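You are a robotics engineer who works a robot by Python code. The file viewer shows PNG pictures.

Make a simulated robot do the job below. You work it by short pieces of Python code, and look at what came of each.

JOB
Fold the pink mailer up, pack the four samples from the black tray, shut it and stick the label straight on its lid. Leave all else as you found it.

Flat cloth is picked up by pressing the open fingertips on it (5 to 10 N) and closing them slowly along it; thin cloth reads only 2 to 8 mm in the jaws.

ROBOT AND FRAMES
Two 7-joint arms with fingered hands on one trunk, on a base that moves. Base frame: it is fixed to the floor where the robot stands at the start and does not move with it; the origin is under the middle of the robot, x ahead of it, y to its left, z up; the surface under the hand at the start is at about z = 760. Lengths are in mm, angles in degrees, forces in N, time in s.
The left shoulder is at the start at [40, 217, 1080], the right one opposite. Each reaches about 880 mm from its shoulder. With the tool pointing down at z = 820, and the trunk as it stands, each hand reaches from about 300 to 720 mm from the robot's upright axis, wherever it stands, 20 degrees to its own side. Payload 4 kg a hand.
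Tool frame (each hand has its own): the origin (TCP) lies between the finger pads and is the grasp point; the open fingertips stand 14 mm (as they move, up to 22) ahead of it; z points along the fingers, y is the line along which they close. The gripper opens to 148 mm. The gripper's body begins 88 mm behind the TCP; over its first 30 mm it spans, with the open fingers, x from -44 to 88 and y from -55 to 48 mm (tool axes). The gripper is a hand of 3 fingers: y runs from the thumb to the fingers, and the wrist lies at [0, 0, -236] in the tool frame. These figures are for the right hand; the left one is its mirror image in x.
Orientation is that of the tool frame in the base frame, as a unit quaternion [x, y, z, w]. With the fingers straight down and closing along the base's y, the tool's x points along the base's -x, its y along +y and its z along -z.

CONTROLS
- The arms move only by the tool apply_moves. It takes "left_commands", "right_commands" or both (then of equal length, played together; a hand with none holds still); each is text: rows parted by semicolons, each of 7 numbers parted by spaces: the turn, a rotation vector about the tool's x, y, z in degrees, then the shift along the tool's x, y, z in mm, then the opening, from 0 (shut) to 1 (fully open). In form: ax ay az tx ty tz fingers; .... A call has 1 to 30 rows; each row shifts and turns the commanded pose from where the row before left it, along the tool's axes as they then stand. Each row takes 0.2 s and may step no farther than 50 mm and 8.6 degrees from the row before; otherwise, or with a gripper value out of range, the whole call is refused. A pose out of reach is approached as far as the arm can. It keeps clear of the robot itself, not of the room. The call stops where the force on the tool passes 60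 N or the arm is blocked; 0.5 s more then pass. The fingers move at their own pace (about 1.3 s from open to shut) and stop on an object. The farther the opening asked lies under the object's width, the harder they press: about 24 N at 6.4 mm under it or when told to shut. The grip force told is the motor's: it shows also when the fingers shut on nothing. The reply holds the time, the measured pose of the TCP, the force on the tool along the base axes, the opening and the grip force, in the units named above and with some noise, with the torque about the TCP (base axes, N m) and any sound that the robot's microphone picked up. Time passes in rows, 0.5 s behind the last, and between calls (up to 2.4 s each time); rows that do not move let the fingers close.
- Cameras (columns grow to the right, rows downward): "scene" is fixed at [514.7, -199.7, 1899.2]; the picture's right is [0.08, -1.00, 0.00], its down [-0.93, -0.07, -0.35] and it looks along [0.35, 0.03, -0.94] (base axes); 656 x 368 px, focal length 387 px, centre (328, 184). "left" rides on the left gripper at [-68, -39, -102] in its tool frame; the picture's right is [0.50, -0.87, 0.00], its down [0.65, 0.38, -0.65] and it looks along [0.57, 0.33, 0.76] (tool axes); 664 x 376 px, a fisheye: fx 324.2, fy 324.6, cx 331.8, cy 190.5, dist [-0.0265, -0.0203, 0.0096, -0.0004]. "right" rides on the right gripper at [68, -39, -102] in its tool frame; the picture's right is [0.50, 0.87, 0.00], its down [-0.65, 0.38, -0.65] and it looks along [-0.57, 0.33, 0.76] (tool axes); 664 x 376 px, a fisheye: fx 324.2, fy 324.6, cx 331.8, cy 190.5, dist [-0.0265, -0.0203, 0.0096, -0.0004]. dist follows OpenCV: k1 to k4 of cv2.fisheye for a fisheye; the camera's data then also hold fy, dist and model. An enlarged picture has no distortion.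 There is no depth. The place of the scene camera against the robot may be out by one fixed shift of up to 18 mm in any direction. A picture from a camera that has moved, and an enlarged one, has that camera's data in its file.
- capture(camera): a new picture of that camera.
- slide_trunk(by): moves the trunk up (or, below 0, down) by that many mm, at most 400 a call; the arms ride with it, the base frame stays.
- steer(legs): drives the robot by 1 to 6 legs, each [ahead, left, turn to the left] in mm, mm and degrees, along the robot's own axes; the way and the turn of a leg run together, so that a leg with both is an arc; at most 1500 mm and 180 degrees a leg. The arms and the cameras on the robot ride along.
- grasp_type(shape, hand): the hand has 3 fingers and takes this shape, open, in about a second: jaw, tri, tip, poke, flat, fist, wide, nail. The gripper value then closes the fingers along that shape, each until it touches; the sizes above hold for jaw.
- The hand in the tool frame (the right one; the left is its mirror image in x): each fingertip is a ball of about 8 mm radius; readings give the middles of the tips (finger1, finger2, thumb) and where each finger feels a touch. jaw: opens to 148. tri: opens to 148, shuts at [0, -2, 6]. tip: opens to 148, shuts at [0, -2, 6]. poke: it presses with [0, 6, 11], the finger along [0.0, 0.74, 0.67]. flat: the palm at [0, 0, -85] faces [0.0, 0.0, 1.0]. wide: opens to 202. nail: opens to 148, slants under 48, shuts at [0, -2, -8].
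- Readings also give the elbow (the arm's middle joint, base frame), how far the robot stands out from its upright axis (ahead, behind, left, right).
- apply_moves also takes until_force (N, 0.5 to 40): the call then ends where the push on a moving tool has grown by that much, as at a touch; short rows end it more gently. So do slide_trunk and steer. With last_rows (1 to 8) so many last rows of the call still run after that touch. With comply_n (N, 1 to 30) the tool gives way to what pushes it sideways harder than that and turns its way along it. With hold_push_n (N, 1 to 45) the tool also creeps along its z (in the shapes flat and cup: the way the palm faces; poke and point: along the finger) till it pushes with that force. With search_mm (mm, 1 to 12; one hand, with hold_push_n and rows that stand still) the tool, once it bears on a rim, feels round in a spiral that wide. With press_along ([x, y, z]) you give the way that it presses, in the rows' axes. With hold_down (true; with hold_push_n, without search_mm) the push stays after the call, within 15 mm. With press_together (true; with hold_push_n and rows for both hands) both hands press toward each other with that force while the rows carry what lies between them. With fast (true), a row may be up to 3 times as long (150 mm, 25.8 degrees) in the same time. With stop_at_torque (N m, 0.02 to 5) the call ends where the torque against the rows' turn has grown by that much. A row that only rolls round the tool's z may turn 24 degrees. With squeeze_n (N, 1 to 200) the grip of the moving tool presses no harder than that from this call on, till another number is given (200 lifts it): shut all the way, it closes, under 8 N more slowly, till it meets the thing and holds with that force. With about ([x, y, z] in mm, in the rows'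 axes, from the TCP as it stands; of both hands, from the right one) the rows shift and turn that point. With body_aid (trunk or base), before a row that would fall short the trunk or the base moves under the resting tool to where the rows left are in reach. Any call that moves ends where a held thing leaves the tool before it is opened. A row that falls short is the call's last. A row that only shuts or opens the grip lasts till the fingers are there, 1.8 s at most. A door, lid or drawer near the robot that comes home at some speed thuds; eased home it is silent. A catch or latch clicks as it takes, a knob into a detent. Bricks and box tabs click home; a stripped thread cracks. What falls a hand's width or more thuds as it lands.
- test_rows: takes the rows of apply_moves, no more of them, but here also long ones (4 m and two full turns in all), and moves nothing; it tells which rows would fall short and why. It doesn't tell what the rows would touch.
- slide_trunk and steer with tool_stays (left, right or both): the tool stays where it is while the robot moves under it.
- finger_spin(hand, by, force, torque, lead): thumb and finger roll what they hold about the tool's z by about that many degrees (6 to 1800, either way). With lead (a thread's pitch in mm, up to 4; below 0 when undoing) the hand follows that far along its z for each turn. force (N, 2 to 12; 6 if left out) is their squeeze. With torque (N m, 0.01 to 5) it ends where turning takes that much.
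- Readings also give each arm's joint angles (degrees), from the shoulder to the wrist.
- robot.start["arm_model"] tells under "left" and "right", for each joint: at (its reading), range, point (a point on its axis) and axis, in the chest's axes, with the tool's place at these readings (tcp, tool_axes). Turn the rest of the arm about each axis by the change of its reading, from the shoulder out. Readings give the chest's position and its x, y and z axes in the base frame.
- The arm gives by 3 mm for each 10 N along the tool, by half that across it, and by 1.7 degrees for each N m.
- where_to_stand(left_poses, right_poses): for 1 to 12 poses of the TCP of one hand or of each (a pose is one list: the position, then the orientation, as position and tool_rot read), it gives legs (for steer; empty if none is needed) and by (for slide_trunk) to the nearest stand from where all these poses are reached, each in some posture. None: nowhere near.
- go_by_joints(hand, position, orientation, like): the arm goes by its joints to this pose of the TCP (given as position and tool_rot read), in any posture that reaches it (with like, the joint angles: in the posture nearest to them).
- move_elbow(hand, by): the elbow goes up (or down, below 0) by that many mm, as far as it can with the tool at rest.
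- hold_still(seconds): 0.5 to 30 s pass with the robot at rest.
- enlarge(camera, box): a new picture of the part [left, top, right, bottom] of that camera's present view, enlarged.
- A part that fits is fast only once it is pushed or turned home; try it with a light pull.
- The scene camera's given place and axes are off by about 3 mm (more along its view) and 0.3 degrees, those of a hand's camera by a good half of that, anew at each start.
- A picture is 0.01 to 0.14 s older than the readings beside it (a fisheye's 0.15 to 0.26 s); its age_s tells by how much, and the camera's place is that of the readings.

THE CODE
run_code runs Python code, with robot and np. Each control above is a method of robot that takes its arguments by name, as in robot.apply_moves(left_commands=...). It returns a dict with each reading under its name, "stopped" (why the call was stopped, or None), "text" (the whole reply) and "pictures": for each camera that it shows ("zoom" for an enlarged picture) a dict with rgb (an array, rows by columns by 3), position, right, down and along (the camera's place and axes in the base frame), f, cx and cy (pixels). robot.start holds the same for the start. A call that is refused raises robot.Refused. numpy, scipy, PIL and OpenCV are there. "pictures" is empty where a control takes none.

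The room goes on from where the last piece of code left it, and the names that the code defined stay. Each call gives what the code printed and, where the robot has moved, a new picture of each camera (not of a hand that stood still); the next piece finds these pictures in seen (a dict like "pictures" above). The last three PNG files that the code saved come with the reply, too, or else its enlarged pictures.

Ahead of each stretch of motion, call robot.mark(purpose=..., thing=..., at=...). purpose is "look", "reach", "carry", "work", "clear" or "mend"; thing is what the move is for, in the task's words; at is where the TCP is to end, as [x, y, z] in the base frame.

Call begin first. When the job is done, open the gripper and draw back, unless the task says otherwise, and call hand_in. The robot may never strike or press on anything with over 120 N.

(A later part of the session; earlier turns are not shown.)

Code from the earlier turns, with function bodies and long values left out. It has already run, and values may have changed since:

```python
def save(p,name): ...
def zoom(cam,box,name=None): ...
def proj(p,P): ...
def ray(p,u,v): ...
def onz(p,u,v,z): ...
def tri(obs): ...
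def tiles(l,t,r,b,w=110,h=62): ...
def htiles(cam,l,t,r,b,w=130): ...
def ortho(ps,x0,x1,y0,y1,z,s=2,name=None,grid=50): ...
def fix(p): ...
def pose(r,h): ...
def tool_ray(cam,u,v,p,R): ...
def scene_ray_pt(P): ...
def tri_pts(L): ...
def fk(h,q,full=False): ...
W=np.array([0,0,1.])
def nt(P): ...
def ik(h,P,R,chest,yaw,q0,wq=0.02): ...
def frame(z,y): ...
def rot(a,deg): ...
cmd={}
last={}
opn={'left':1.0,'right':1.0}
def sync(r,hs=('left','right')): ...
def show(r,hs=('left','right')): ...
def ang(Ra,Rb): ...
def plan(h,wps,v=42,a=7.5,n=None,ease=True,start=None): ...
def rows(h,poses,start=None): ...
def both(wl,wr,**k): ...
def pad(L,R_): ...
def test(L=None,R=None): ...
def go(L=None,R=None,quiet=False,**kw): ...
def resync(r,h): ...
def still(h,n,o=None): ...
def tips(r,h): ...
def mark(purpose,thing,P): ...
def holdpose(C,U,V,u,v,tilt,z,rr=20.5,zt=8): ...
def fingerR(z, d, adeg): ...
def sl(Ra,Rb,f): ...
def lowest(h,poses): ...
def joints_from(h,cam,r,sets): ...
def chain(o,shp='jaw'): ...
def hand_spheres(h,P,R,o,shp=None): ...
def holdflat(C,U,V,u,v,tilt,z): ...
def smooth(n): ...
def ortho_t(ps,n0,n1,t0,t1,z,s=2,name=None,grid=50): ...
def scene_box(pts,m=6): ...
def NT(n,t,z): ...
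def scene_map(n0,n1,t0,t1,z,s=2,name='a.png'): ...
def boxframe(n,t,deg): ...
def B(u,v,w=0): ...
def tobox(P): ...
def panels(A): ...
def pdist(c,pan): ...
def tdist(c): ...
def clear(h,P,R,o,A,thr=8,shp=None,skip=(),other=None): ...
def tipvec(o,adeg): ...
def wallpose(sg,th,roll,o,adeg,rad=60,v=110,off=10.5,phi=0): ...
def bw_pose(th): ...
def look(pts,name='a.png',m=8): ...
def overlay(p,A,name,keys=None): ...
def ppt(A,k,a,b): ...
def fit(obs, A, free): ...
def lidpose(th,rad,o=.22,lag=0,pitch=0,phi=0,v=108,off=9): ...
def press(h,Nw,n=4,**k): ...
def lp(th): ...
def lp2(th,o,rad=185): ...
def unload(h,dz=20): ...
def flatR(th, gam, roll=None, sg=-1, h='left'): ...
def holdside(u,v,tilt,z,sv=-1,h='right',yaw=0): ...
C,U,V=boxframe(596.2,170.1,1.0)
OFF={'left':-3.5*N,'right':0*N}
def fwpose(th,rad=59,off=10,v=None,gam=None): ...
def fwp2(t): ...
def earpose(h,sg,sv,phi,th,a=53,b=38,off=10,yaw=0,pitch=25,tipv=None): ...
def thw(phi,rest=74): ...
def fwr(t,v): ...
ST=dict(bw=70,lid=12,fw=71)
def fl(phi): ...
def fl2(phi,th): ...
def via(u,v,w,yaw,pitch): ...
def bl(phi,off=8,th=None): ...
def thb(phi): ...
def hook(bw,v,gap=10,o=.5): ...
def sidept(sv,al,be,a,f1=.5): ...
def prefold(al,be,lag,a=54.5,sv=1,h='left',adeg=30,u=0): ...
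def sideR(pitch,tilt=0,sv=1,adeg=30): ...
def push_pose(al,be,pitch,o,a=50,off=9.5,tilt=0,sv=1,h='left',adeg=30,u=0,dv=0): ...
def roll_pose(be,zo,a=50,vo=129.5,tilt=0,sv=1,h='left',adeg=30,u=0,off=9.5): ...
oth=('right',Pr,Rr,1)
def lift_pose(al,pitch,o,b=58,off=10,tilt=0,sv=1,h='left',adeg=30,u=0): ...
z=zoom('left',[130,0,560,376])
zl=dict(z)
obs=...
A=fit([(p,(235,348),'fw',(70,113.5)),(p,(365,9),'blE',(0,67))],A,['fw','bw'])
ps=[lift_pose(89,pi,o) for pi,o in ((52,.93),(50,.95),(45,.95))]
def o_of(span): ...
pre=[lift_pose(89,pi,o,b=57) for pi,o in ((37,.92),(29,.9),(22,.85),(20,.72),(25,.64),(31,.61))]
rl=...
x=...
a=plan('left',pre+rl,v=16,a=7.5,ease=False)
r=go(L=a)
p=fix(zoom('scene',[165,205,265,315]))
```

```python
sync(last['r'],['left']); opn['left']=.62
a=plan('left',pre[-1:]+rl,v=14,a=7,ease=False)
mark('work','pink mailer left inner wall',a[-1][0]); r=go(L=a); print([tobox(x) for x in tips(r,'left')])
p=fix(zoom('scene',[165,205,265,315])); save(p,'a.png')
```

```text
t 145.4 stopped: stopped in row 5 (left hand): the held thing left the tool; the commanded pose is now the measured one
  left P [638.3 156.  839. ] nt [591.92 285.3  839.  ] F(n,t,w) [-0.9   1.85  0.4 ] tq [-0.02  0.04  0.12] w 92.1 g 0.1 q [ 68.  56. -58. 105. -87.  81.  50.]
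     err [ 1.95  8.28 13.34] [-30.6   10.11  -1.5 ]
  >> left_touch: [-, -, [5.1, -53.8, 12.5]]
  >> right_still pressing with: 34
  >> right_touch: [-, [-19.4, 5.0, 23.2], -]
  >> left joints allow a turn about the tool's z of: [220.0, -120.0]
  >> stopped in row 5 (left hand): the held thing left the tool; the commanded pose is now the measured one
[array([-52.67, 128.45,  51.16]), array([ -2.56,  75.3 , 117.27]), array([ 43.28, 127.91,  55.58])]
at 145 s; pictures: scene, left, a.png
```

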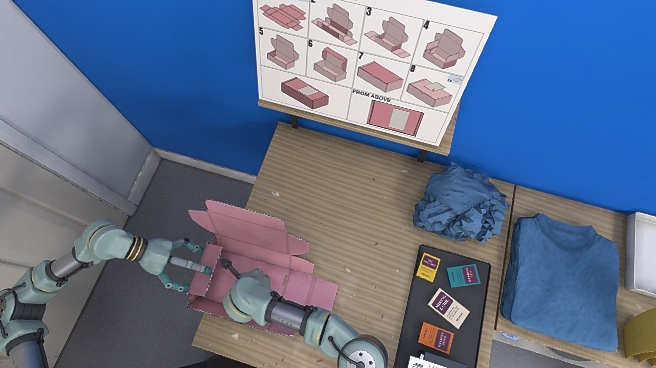

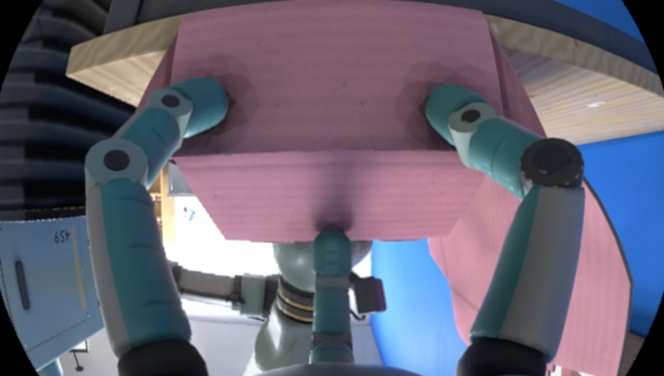

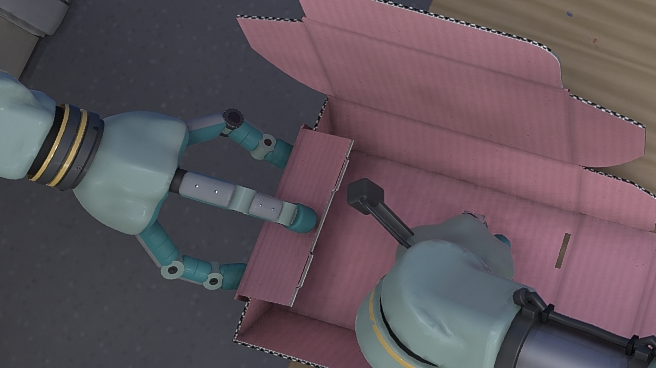

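```python
def quant(h,ps,step=.026):
    o=opn[h]; out=[]
    for i,(P,R,x) in enumerate(ps):
        if abs(x-o)>=step or x in (0,1): o=x
        out.append((P,R,o))
    return out
_go=go
def go(L=None,R=None,**k): return _go(quant('left',L) if L else None,quant('right',R) if R else None,**k)
sync(last['r'],['left']); opn['left']=.62
tab=[(46,.59,54,3),(53,.56,54,4),(60,.53,54,5),(67,.53,54,6),(74,.50,53,7),(80,.47,50,8)]
a=[lift_pose(89.5,pi,o,b=b_,tilt=ti) for pi,o,b_,ti in tab]; test(a)
mark('work','pink mailer left inner wall',a[-1][0]); r=go(L=a); print([tobox(x) for x in tips(r,'left')])
p=fix(zoom('scene',[165,205,265,315])); save(p,'a.png')
```

```text
test 6 every row is in reach
left fingertips at the last pose, as now bent (base frame): [[591.0, 184.0, 803.0], [622.0, 94.0, 824.0], [684.0, 164.0, 818.0]]
t 147.2 stopped: None
  left P [634.7 148.2 834.9] nt [590.02 276.92 834.9 ] F(n,t,w) [-2.65 -0.05 23.5 ] tq [-1.49  0.1  -0.2 ] w 76.1 g 0.1 q [  92.   43.  -78.  115. -120.  104.   69.]
     err [ 0.5  -0.16 14.46] [-2.77 -0.4  -0.34]
  >> left_touch: [-, [49.6, 35.2, 13.3], -]
  >> right_still pressing with: 34
  >> right_touch: [-, [-18.3, 5.0, 22.2], -]
  >> left joints allow a turn about the tool's z of: [250.0, -130.0]
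[array([-40.1 , 125.77,  57.97]), array([-6.8 , 49.12, 81.99]), array([ 33.66, 126.76,  69.34])]
at 147 s; pictures: scene, left, a.png
```

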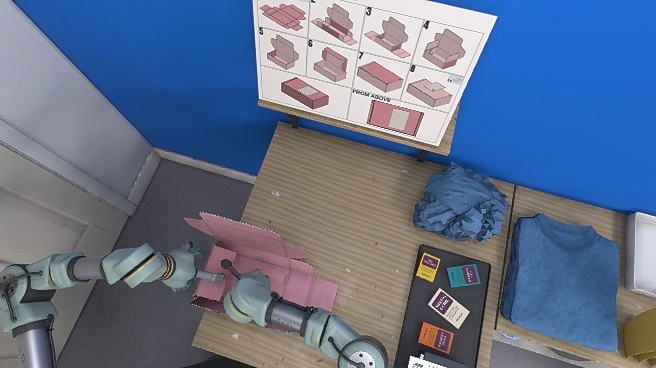

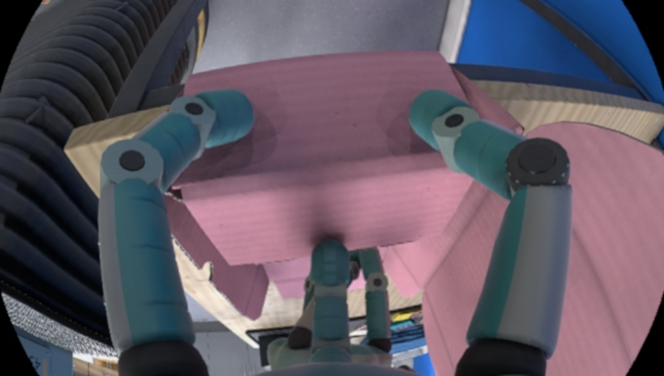

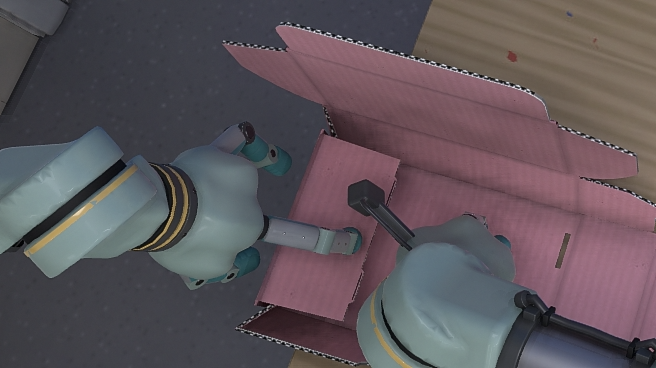

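```python
p=fix(zoom('scene',[178,228,258,318])); save(p,'a.png')
z=zoom('left',[120,20,560,376]); save(z,'b.png')
rc=robot.capture(camera='right')['pictures']['right']; save(rc,'c.png')
```

```text
at 148 s; pictures: a.png, b.png, c.png
```

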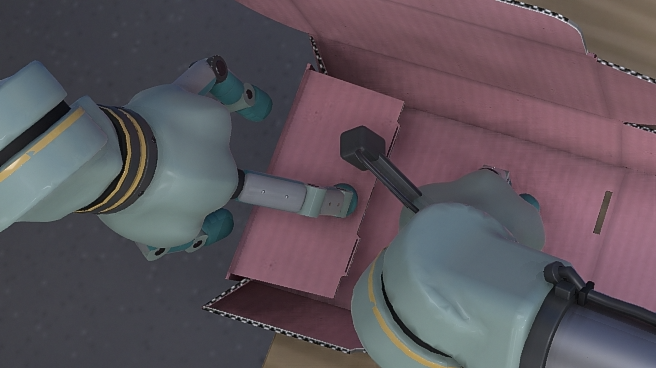

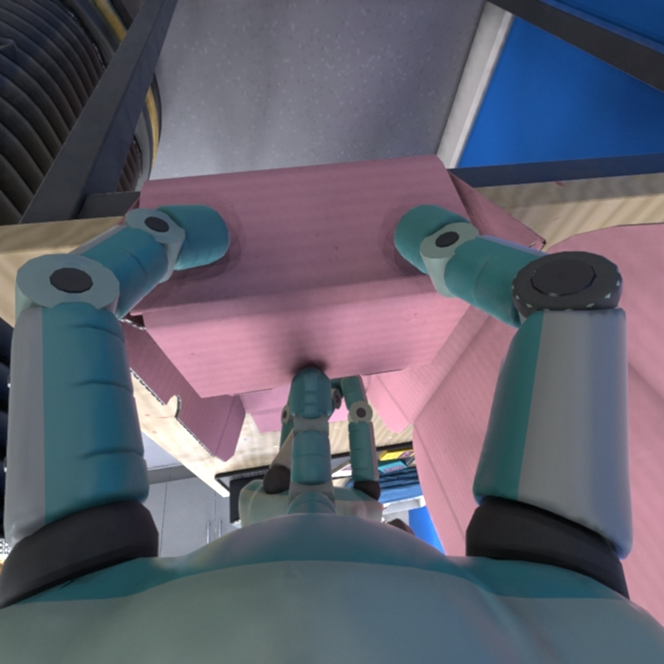

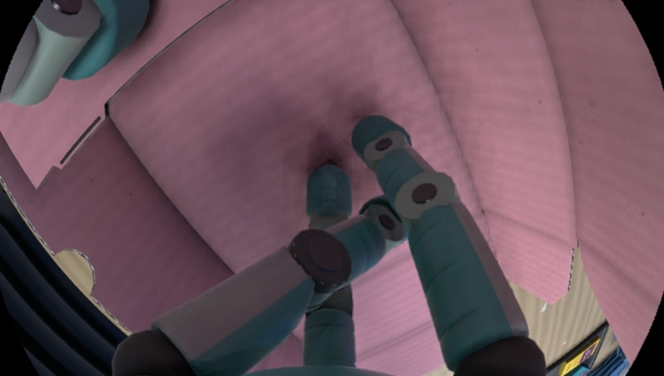

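```python
zl=dict(z); zl['position']=np.asarray(z['position'])-OFF['left']
obs=[(p,(404,102),'li',(68,66)),(p,(335,297),'li',(68,-66)),(p,(308,65),'lo',(70,73.5)),(p,(226,277),'lo',(70,-73.5)),
     (zl,(199,397),'li',(68,-66)),(zl,(428,362),'li',(68,66)),(zl,(131,314),'lo',(70,-73.5)),(rc,(36,188),'li',(68,-66))]
A=fit(obs,{**ST,'lo':100,'ls':10,'li':70},['lo','ls','li'])
A=fit([(p,(203,306),'fw',(70,113.5)),(p,(246,281),'flE',(0,67),(43,64))],{**A,'fw':55,'flE':115},['fw','flE'])
A=fit([(p,(311,37),'blE',(0,67)),(p,(323,68),'blE',(0,67),(43,64)),(p,(627,123),'brE',(0,67))],{**A,'bw':72,'blE':115},['bw','blE'])
overlay(p,A,'a.png',keys=('lo','ls','li','blE','flE','fw','floor'))
for k in ('flE','blE'): print(k,[tobox(ppt(A,k,*q)) for q in ((0,67),(43,64),(67,52),(67,67))])
print([tobox(ppt(A,'li',a_,0)) for a_ in (0,68)])
```

```text
{'lo': np.float64(100.3), 'ls': np.float64(25.4), 'li': np.float64(53.7)} res [-0.4  0.  -2.5  2.3  2.   0.1  1.   3.8 -0.4  1.2 -0.1  2.9 -2.7 -2.3  3.  -1.9]
{'fw': np.float64(73.1), 'flE': np.float64(134.8)} res [ 0.1  0.  -0. ]
{'bw': np.float64(71.1), 'blE': np.float64(132.8)} res [-1.  -1.8  0.  -2.9  0.1]
flE [array([-91.45, 113.5 ,  64.12]), array([-61.37,  83.21,  70.1 ]), array([-41.58,  66.31,  63.57]), array([-45.93,  66.31,  77.92])]
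blE [array([ 93.66, 113.5 ,  63.4 ]), array([62.82, 84.3 , 70.77]), array([42.27, 68.01, 65.11]), array([47.12, 68.01, 79.3 ])]
[array([-0.  , 99.91, 74.56]), array([ 0.  , 31.92, 75.33])]
at 148 s; pictures: a.png
```

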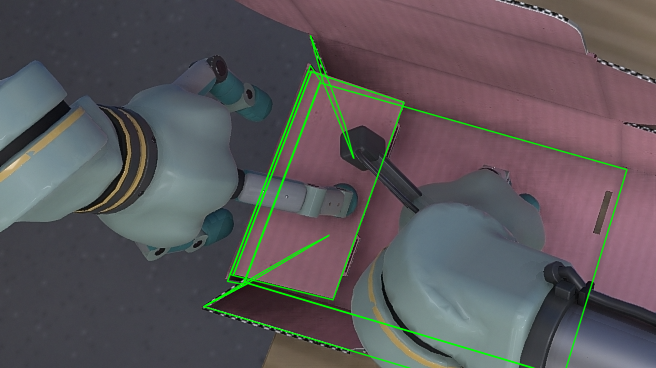

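```python
def cage(al,s,a,b=52,apex=77,tilt=0,sv=1,h='left',adeg=30,u=0,o=None):
    c,sn=np.cos(np.radians(al)),np.sin(np.radians(al)); cs,ss=np.cos(np.radians(s)),np.sin(np.radians(s))
    ap=np.array([116.5+apex*c-1.5,apex*sn]); T=ap+a*np.array([-cs,ss])+10*np.array([ss,cs])
    F=np.array([116.5+b*c+10*sn,b*sn-10*c]); d=T-F
    pitch=np.degrees(np.arctan2(-d[0],d[1]))
    return lift_pose(al,pitch,o_of(np.linalg.norm(d)) if o is None else o,b=b,tilt=tilt,sv=sv,h=h,adeg=adeg,u=u)
def go_on(L=None,R=None,**k):
    # carries on after a false 'left the tool' stop
    h='left' if L else 'right'; ps=L or R
    for _ in range(4):
        o0=opn[h]; r=go(**{('L' if L else 'R'):ps},**k)
        if r['stopped'] and 'left the tool' in r['stopped']:
            i=int(r['stopped'].split('row ')[1].split()[0]); sync(r,[h]); rest=ps[i-1:]
            opn[h]=r[h+'_width']/148; ps=plan(h,rest,v=20,ease=False)
        else: break
    return r
resync(last['r'],'left'); opn['left']=.47
wl=[lift_pose(86,66,.55,b=58,tilt=6),lift_pose(79,50,.58,b=56,tilt=4),cage(72,36,52,b=55,tilt=3,o=.58)]
a=plan('left',wl,v=16,a=7.5,ease=False); test(a)
mark('mend','pink mailer left inner wall',a[-1][0]); r=go_on(L=a); print([tobox(x) for x in tips(r,'left')])
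p=fix(zoom('scene',[178,228,258,318])); save(p,'a.png'); overlay(p,{**ST,'lo':72,'ls':20,'li':54,'fw':70,'bw':70,'flE':82,'blE':82},'b.png',keys=('lo','ls','li','blE','flE'))
```

```text
test 7 every row is in reach
left fingertips at the last pose, as now bent (base frame): [[604.0, 190.0, 807.0], [628.0, 140.0, 874.0], [676.0, 176.0, 809.0]]
t 149.6 stopped: None
  left P [638.2 174.3 827.8] nt [588.01 303.18 827.8 ] F(n,t,w) [-0.52 -0.42  0.  ] tq [0.02 0.01 0.02] w 83.6 g 0.1 q [ 62.  59. -56. 105. -82.  78.  44.]
     err [-1.26 -0.89 -7.03] [2.75 0.14 0.27]
  >> left_touch: [-, -, [5.6, -47.4, 9.7]]
  >> right_still pressing with: 34
  >> right_touch: [-, [-18.6, 3.9, 22.9], -]
  >> left joints allow a turn about the tool's z of: [210.0, -130.0]
[array([-48.37, 143.25,  41.15]), array([ -7.24,  99.85, 102.69]), array([ 39.39, 142.76,  44.36])]
at 150 s; pictures: scene, left, a.png, b.png
```

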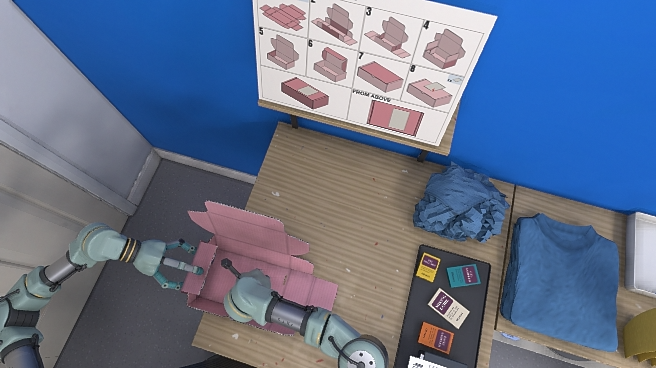

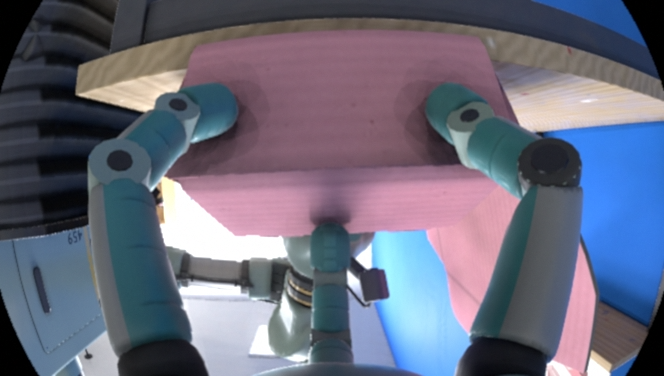

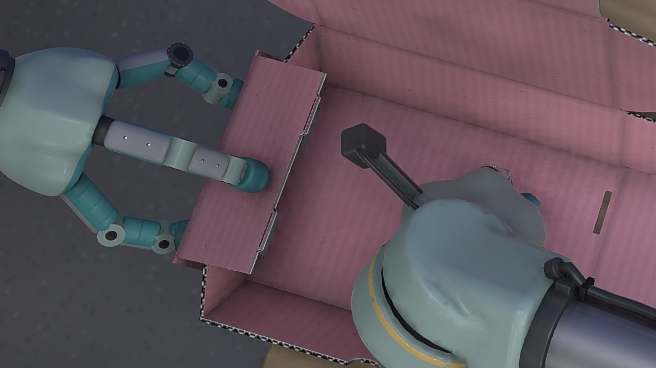

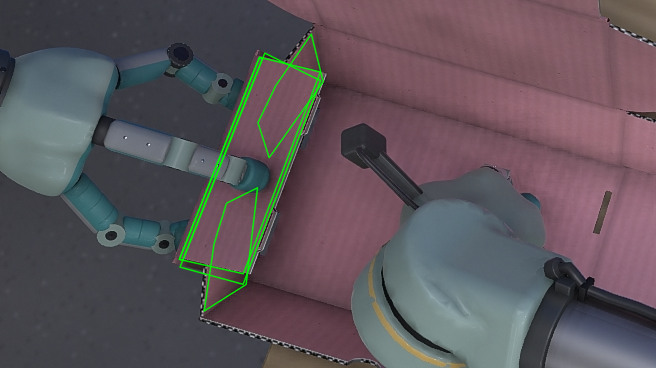

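```python
def sidefit(p,fc,fe,bc,be_,A):
    A=fit([(p,fc,'fw',(70,113.5)),(p,fe,'flE',(0,67),(43,64))],A,['fw','flE'])
    return fit([(p,bc,'blE',(0,67)),(p,be_,'blE',(0,67),(43,64))],A,['bw','blE'])
A=fit([(p,(325,73),'li',(68,66)),(p,(250,273),'li',(68,-66)),(p,(259,50),'lo',(70,73.5)),(p,(174,262),'lo',(70,-73.5))],{**ST,'lo':70,'ls':20,'li':54},['lo','li'])
A=sidefit(p,(201,319),(205,268),(314,24),(286,62),{**A,'fw':64,'bw':64,'flE':80,'blE':80})
sync(last['r'],['left'])
a=[cage(72,s,a_,tilt=3,o=o) for s,a_,o in ((22,50,.53),(13,48,.50),(5,46,.47),(-3,45,.44))]
print([round(cage(72,s,a_)[2],2) for s,a_ in ((22,50),(13,48),(5,46),(-3,45))])
a=plan('left',a,v=10,a=6,ease=False); test(a)
mark('work','pink mailer left inner wall',a[-1][0]); r=go_on(L=a); print([tobox(x) for x in tips(r,'left')])
p=fix(zoom('scene',[178,228,258,318])); save(p,'a.png')
```

```text
{'lo': np.float64(67.9), 'li': np.float64(67.5)} res [-0.2  2.1 -1.2  1.9 -0.4  1.3 -0.3  2.9]
{'fw': np.float64(66.1), 'flE': np.float64(78.4)} res [-1.1 -0.3 -0. ]
{'bw': np.float64(63.5), 'blE': np.float64(80.6)} res [1.7 1.  0. ]
[np.float64(0.54), np.float64(0.5), np.float64(0.46), np.float64(0.43)]
test 4 every row is in reach
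left fingertips at the last pose, as now bent (base frame): [[600.0, 197.0, 803.0], [628.0, 128.0, 849.0], [686.0, 180.0, 808.0]]
t 151.2 stopped: None
  left P [638.5 172.  825.9] nt [588.79 300.99 825.9 ] F(n,t,w) [ 1.33 -0.02  2.9 ] tq [-0.17  0.04  0.05] w 71.7 g 0.1 q [  76.   55.  -65.  109. -101.   90.   56.]
     err [-0.37  2.06  1.95] [-0.27 -0.07 -0.07]
  >> left_touch: [-, [44.0, 30.8, 16.5], -]
  >> right_still pressing with: 34
  >> right_touch: [-, [-19.3, 5.2, 22.8], -]
  >> left joints allow a turn about the tool's z of: [220.0, -120.0]
[array([-39.81, 143.84,  46.21]), array([-6.71, 84.86, 89.46]), array([ 31.26, 144.23,  49.39])]
at 151 s; pictures: scene, left, a.png
```

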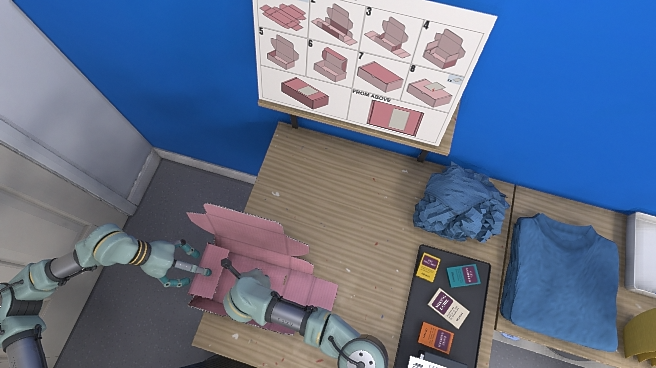

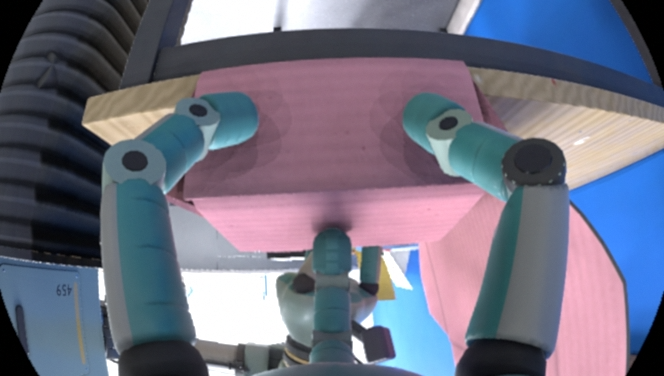

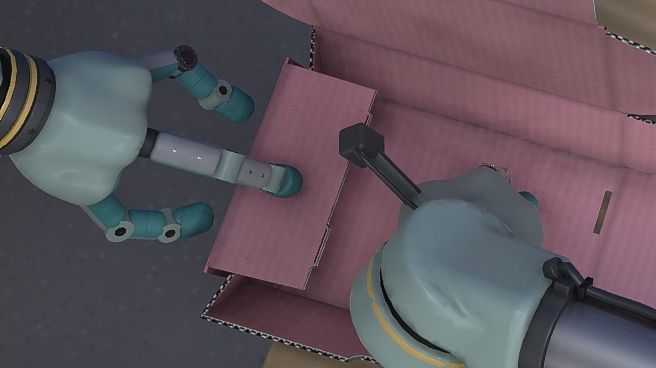

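```python
resync(last['r'],'left'); P0,R0=cmd['left']
ps=[(P0-6*k*V,R0,opn['left']) for k in (1,2,3)]+[(P0-18*V,R0,opn['left'])]*4
mark('work','pink mailer',ps[-1][0]); r=go(L=ps,hold_push_n=18,press_along=list(np.round(R0.T@(-W),3)),hold_down=True); print([tobox(x) for x in tips(r,'left')], r['right_elbow'],r['left_elbow'])
p=fix(zoom('scene',[178,228,258,318])); save(p,'a.png')
```

```text
t 153.3 stopped: None
  left P [633.2 151.3 819.1] nt [587.91 279.64 819.1 ] F(n,t,w) [ 0.59 -5.19 15.  ] tq [-0.59  0.06  0.05] w 67.7 g 0.0 q [  75.   53.  -65.  110. -102.   87.   58.]
     err [-1.65 -2.88 -6.09] [-1.15  0.08 -0.  ]
  >> left_mean force: [-0.16, -3.35, 12.97]
  >> left_still pressing with: 18
  >> left_touch: [-, [38.1, 26.6, 15.3], -]
  >> right_mean force: [-0.1, -0.54, 34.14]
  >> right_still pressing with: 34
  >> right_touch: [-, [-18.8, 4.5, 23.7], -]
  >> left joints allow a turn about the tool's z of: [230.0, -150.0]
[array([-41.02, 122.14,  39.08]), array([-7.49, 69.25, 80.21]), array([ 28.64, 122.77,  42.95])] [459.6, -281.3, 1053.6] [516.2, 522.4, 937.8]
at 153 s; pictures: scene, left, a.png
```

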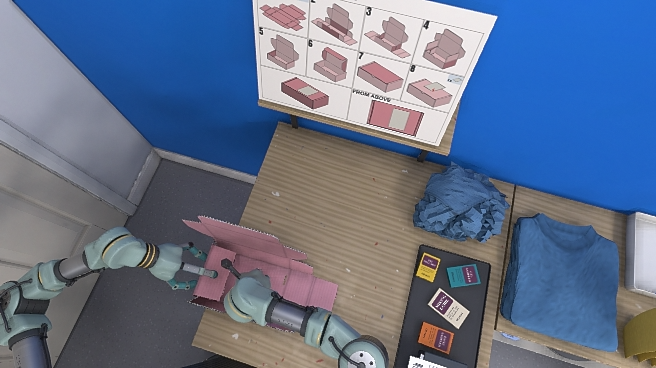

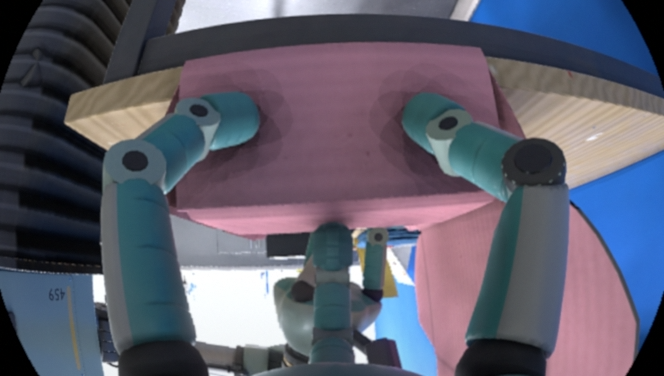

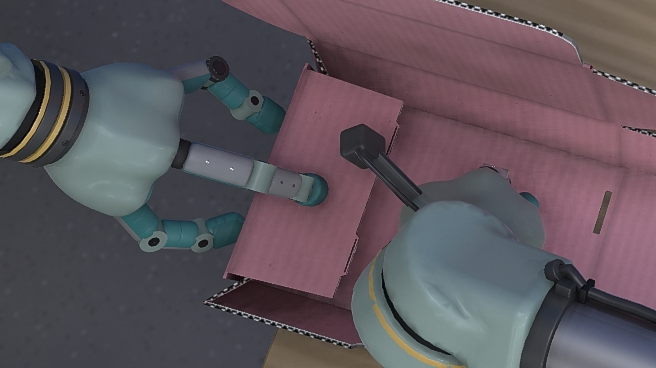

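```python
def earpose(h,sg,sv,phi,th,a=52,b=38,off=8,yaw=0,pitch=25,up=-1):
    t=np.radians(th);f=np.radians(phi)
    d=sg*U*np.cos(t)+W*np.sin(t); n=-sg*U*np.sin(t)+W*np.cos(t)
    e=sv*V*np.cos(f)+n*np.sin(f); m=sv*V*np.sin(f)-n*np.cos(f)
    tip=B(sg*72,sv*113.5)+a*e+b*d+off*m
    y_=np.radians(yaw);p_=np.radians(pitch)
    z=(-sv*V*np.cos(y_)+U*np.sin(y_))*np.cos(p_)-W*np.sin(p_)
    R=frame(z,up*W); sx=np.sign(R[:,0]@(-sg*U))
    return tip-R@np.array([13.5*sx,10,15.])+OFF[h],R,1
p=fix(zoom('scene',[180,205,345,345])); 
ST.update(lo=100,ls=25,li=54,flE=134,blE=133,fw=74,bw=73,lid=16,frE=0,brE=0)
overlay(p,ST,'a.png',keys=('floor','frE','brE','fw','ro','ri','rF','tuck'))
Pl,Rl=pose(last['r'],'left'); othL=('left',Pl,Rl,.46)
def fr(phi,th=74,off=8): return earpose('right',-1,-1,phi,th,off=off,b=42,yaw=np.interp(phi,[0,60,90,135],[14,0,-14,-40]),pitch=np.interp(phi,[0,90,135],[28,30,34]))
def br(phi,th=73,off=8): return earpose('right',1,-1,phi,th,off=off,b=42,yaw=np.interp(phi,[0,20,60,90,135],[-12,-10,0,14,42]),pitch=np.interp(phi,[0,60,100,135],[24,28,38,44]))
for f in (0,30,60,90,110,130):
    x=fr(f); print('f',f,tobox(x[0]),clear('right',*x,{**ST,'frE':f},thr=12,skip=('tip30','f30.3','tip150','f150.3'),other=othL))
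for f in (0,30,60,90,110,130):
    x=br(f); print('b',f,tobox(x[0]),clear('right',*x,{**ST,'frE':70,'brE':f},thr=12,skip=('tip30','f30.3','tip150','f150.3'),other=othL))
```

```text
f 0 [-106.43 -170.53   54.04] ['frE:f30.2 -1']
f 30 [ -79.66 -169.19   61.6 ] ['frE:f30.2 5']
f 60 [ -57.63 -154.61   67.75] []
f 90 [ -44.76 -132.52   70.87] []
f 110 [ -42.93 -115.81   71.  ] []
f 130 [-46.9  -99.91  69.39] []
b 0 [ 107.14 -172.12   53.06] ['brE:f150.2 -1']
b 30 [  80.61 -169.79   61.3 ] ['brE:f150.2 6']
b 60 [  58.54 -154.98   68.03] []
b 90 [  46.1  -130.98   72.22] []
b 110 [  44.73 -113.85   72.53] []
b 130 [ 49.2  -97.88  70.87] ['rF:cam 10']
at 153 s; pictures: a.png
```

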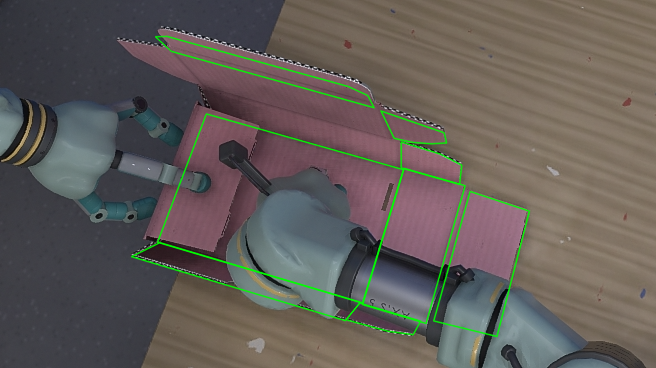

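```python
ST['lid']=14
up=unload('right',40); mark('clear','pink mailer floor',up[-1][0]); r=go(R=up); sync(r,['right'])
P0,R0=cmd['right']; pre=fr(0,off=20)
wl=[(B(-5,-95,105),sl(R0,pre[1],.3),1),(B(-70,-178,108),sl(R0,pre[1],.75),1),(B(-122,-185,75),pre[1],1),pre]
a=plan('right',wl); sw=plan('right',[fr(f) for f in (0,15,30,45,60,75,90,105,120)],v=20,a=7,ease=False,start=pre); test(None,a+sw)
for x in a: print(tobox(x[0]),clear('right',*x,ST,thr=10,other=othL))
```

```text
t 155.3 stopped: None
  right P [620.1   7.3 811.8] nt [605.03 136.07 811.8 ] F(n,t,w) [-0.59 -0.12  0.7 ] tq [ 0.02 -0.01 -0.01] w 142.3 g 0.0 q [ 104.   19.  -98.  107. -116.   85.  -58.]
     err [-2.93 -0.63 -8.08] [-0.09  0.58 -0.11]
  >> left_still pressing with: 18
  >> left_touch: [[-34.3, 24.1, 15.4], [31.3, 24.7, 14.4], -]
  >> right joints allow a turn about the tool's z of: [260.0, -120.0]
test 20 every row is in reach
right fingertips at the last pose, as now bent (base frame): [[564.0, -45.0, 813.0], [538.0, -52.0, 817.0], [565.0, -81.0, 809.0]]
[  7.56 -45.43  64.32] []
[  4.22 -65.62  87.01] []
[ -1.37 -85.13 102.12] []
[  -8.89 -104.32  105.6 ] []
[ -19.7  -126.42  106.64] []
[ -33.5  -148.59  107.37] []
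[ -49.63 -166.88  107.82] []
[ -67.41 -177.38  108.  ] []
[ -90.55 -181.7   103.19] []
[-114.8  -185.18   88.52] []
[-121.45 -181.42   67.03] ['frE:tip30 8']
[-117.97 -170.53   50.73] ['frE:f30.3 6']
at 155 s; pictures: scene, right, left
```

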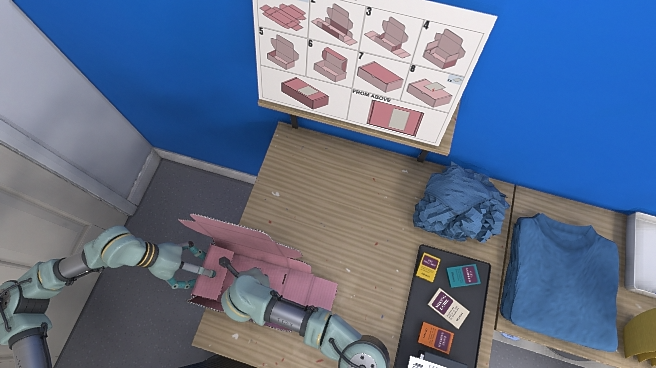

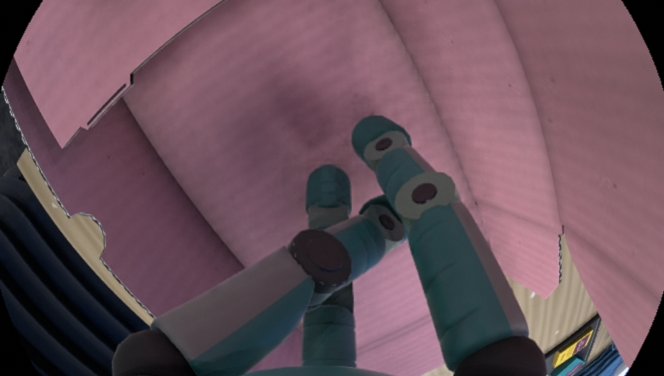

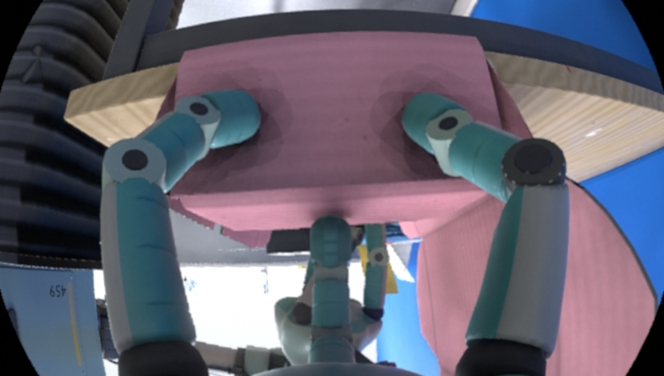

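```python
mark('reach','pink mailer front right ear',pre[0]); r=go(R=a); print(r['right_elbow'],[tobox(x) for x in tips(r,'right')])
ps_=scene_map(440,800,-130,380,762,s=2.2,name='c.png')
p=fix(zoom('scene',[180,205,345,345])); overlay(p,ST,'a.png',keys=('floor','frE','brE','fw','ro','ri','rF','tuck'))
```

```text
t 158.4 stopped: None
  right P [ 470.  -101.1  810.9] nt [480.75  -1.17 810.9 ] F(n,t,w) [-0.46 -0.71  0.  ] tq [ 0.   -0.02 -0.03] w 142.3 g 0.1 q [ 64.  75. -76. 137. -82.  34. -42.]
     err [-0.2   1.36 -0.83] [ 0.11 -0.25 -0.19]
  >> left_still pressing with: 18
  >> left_touch: [[-30.9, 25.4, 16.0], [32.3, 23.7, 15.4], -]
  >> right joints allow a turn about the tool's z of: [260.0, -130.0]
[174.1, -479.6, 940.8] [array([-105.19, -164.84,   32.64]), array([-130.8 , -155.93,   36.18]), array([-124.49, -194.36,   25.09])]
at 158 s; pictures: scene, right, c.png, a.png
```

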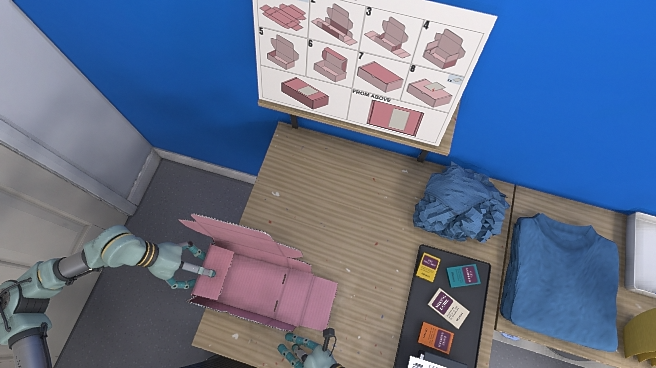

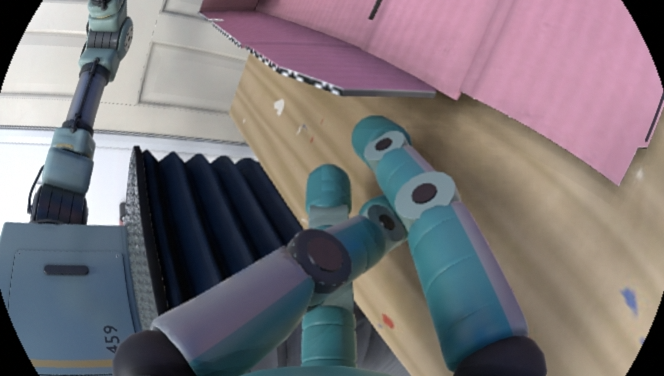

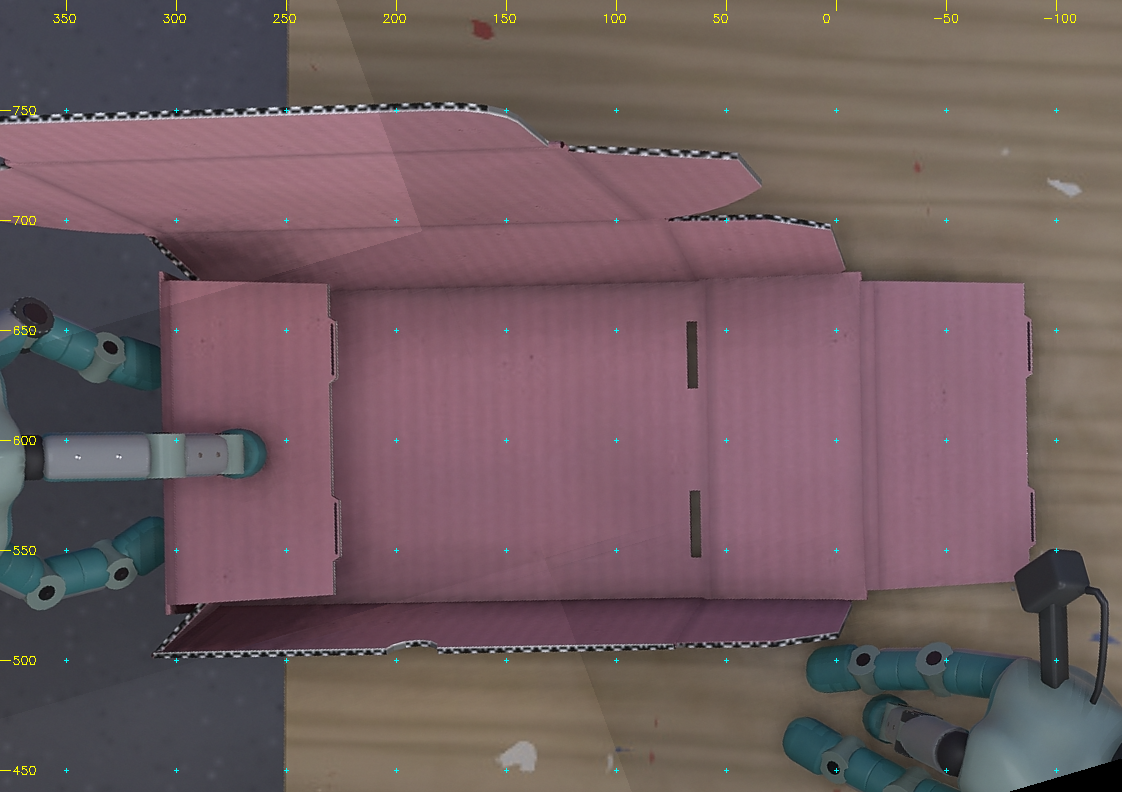

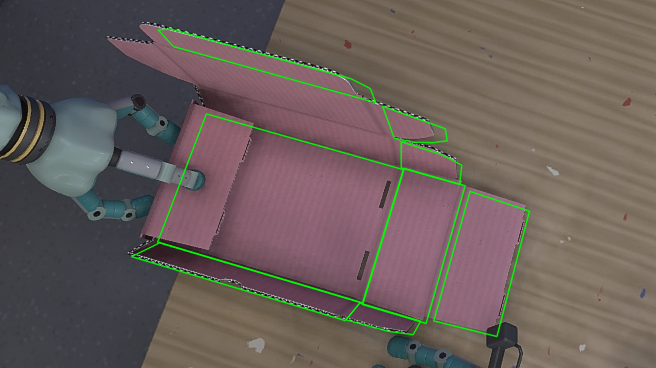

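```python
resync(last['r'],'left'); P0,R0=cmd['left']
ps=[(P0-3*k*V,R0,opn['left']) for k in (1,2,3)]+[(P0-9*V,R0,opn['left'])]*3
mark('mend','pink mailer',ps[-1][0]); r=go(L=ps,hold_push_n=18,press_along=list(np.round(R0.T@(-W),3)),hold_down=True); print([tobox(x) for x in tips(r,'left')])
ps_=scene_map(440,800,-130,380,762,s=2.2,name='c.png')
rc=robot.capture(camera='right')['pictures']['right']; overlay(rc,ST,'b.png',keys=('floor','frE','fw','ro','ri'))
```

```text
t 160.2 stopped: None
  left P [635.2 147.1 822.1] nt [590.74 275.95 822.1 ] F(n,t,w) [-0.61  6.72 18.6 ] tq [-0.24  0.15 -0.16] w 65.3 g 0.1 q [  76.   52.  -65.  110. -102.   88.   59.]
     err [2.34 5.27 2.62] [0.39 0.01 0.39]
  >> left_mean force: [-0.3, 7.23, 17.95]
  >> left_still pressing with: 18
  >> left_touch: [[-33.9, 23.7, 14.4], [32.1, 25.0, 15.8], [4.6, -43.4, 14.1]]
  >> right_mean force: [0.09, 0.3, 0.35]
  >> left joints allow a turn about the tool's z of: [230.0, -150.0]
[array([-38.04, 119.95,  42.05]), array([-4.5 , 69.12, 80.09]), array([ 31.74, 118.96,  46.12])]
at 160 s; pictures: scene, left, c.png, b.png
```

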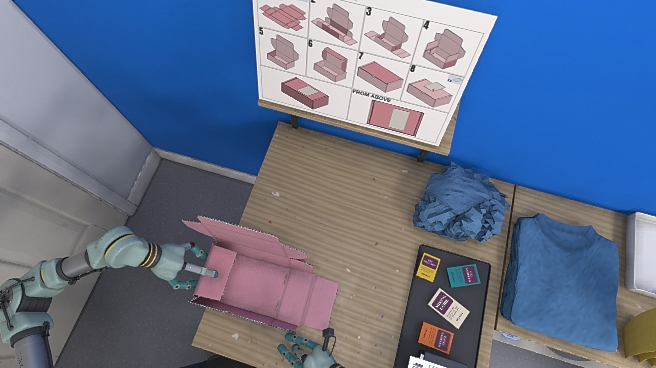

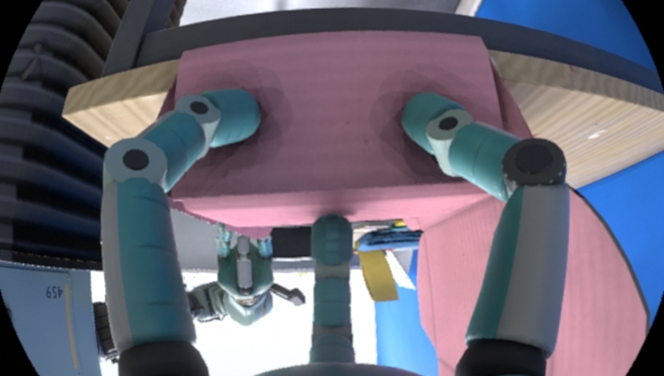

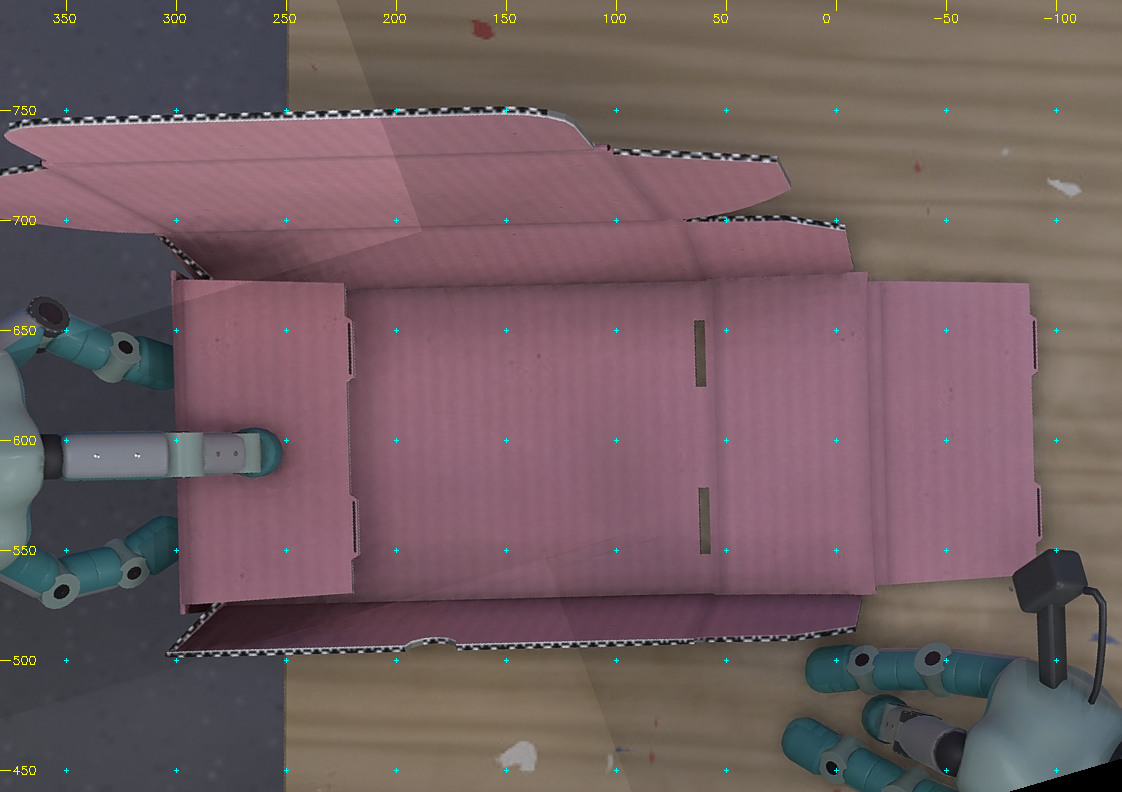

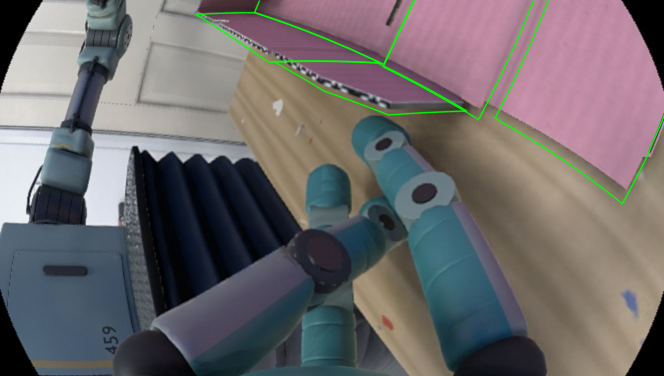

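```python
C,U,V=boxframe(598.6,170.9,1.5); ST.update(fw=76,bw=74)
sync(last['r'],['right'])
sw=plan('right',[fr(f,th=t) for f,t in ((0,76),(15,78),(30,79),(45,79),(60,78),(75,77),(90,76),(105,75),(120,74))],v=20,a=7,ease=False)
mark('work','pink mailer front right ear',sw[-1][0]); r=go(R=sw); print(r['right_elbow'],[tobox(x) for x in tips(r,'right')])
p=fix(zoom('scene',[230,245,330,340])); overlay(p,{**ST,'frE':120},'a.png',keys=('floor','frE','fw','ro'))
```

```text
t 162.7 stopped: None
  right P [559.4 -58.2 832.4] nt [559.28  59.38 832.4 ] F(n,t,w) [ 0.95 -2.05 -0.3 ] tq [-0.01 -0.03  0.07] w 0.0 g 0.0 q [  81.   39.  -80.   88.  -70.   95. -106.]
     err [ 1.44 -3.15  1.  ] [ 0.08  0.19 -0.26]
  >> left_still pressing with: 18
  >> left_touch: [[-31.1, 23.9, 15.0], [34.1, 24.7, 15.8], [5.1, -44.0, 15.4]]
  >> right_touch: [-, [-19.8, 6.4, 22.9], -]
  >> right joints allow a turn about the tool's z of: [310.0, -60.0]
[387.0, -381.6, 944.2] [array([ -37.43, -100.48,   55.41]), array([ -58.87, -112.37,   56.1 ]), array([ -27.76, -134.2 ,   48.81])]
at 163 s; pictures: scene, right, a.png
```

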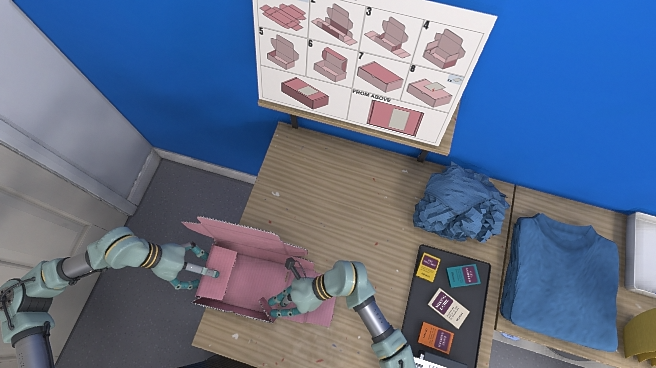

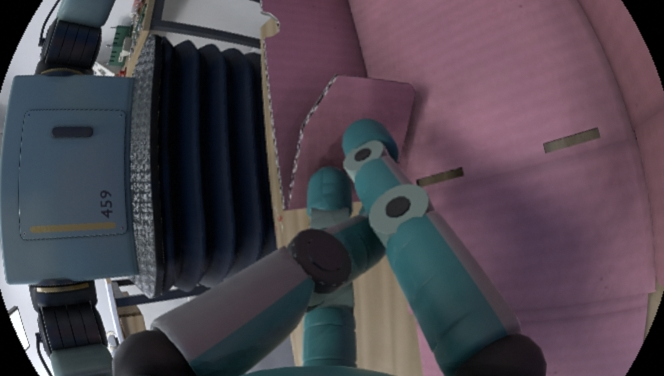

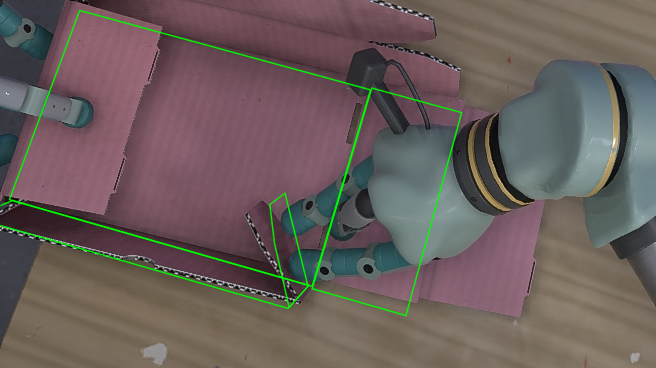

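```python
def viaR(u,v,w,yaw,pitch):
    y_=np.radians(yaw);p_=np.radians(pitch); return B(u,v,w),frame((V*np.cos(y_)+U*np.sin(y_))*np.cos(p_)-W*np.sin(p_),-W),1
sync(last['r'],['right']); ST['frE']=70
pre=br(0,th=73,off=24)
a=plan('right',[viaR(-32,-150,72,-24,31),viaR(-10,-195,70,-14,28),viaR(65,-215,62,-10,25),viaR(122,-205,54,-11,24),pre],v=40); test(None,a)
for x in a: print(tobox(x[0]),clear('right',*x,ST,thr=10))
mark('reach','pink mailer back right ear',pre[0]); r=go(R=a); print(r['right_elbow'])
ps_=scene_map(440,800,-130,380,762,s=2.2,name='c.png')
```

```text
test 8 every row is in reach
right fingertips at the last pose, as now bent (base frame): [[720.0, -138.0, 793.0], [694.0, -137.0, 796.0], [710.0, -171.0, 783.0]]
[ -37.4  -131.42   71.89] ['frE:tip150 -2']
[ -26.14 -166.57   71.71] ['frE:tip30 10']
[  -9.76 -195.25   69.97] []
[  22.47 -211.31   66.7 ] []
[  63.65 -215.21   62.17] []
[ 106.3  -207.83   57.22] []
[ 124.47 -194.25   51.38] []
[ 122.44 -172.12   48.38] []
t 166.2 stopped: None
  right P [ 710.3 -146.6  810.4] nt [725.26   4.28 810.4 ] F(n,t,w) [-0.15 -0.24 -0.1 ] tq [-0.    0.01 -0.03] w 0.0 g 0.0 q [  80.   27.  -80.   36.  -70.  112. -132.]
     err [0.23 2.24 1.02] [ 0.08 -0.27 -0.03]
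  >> left_still pressing with: 18
  >> left_touch: [-, [33.0, 25.1, 14.7], [6.1, -44.9, 16.2]]
  >> right joints allow a turn about the tool's z of: [320.0, -40.0]
[433.9, -322.3, 937.9]
at 166 s; pictures: scene, right, c.png
```

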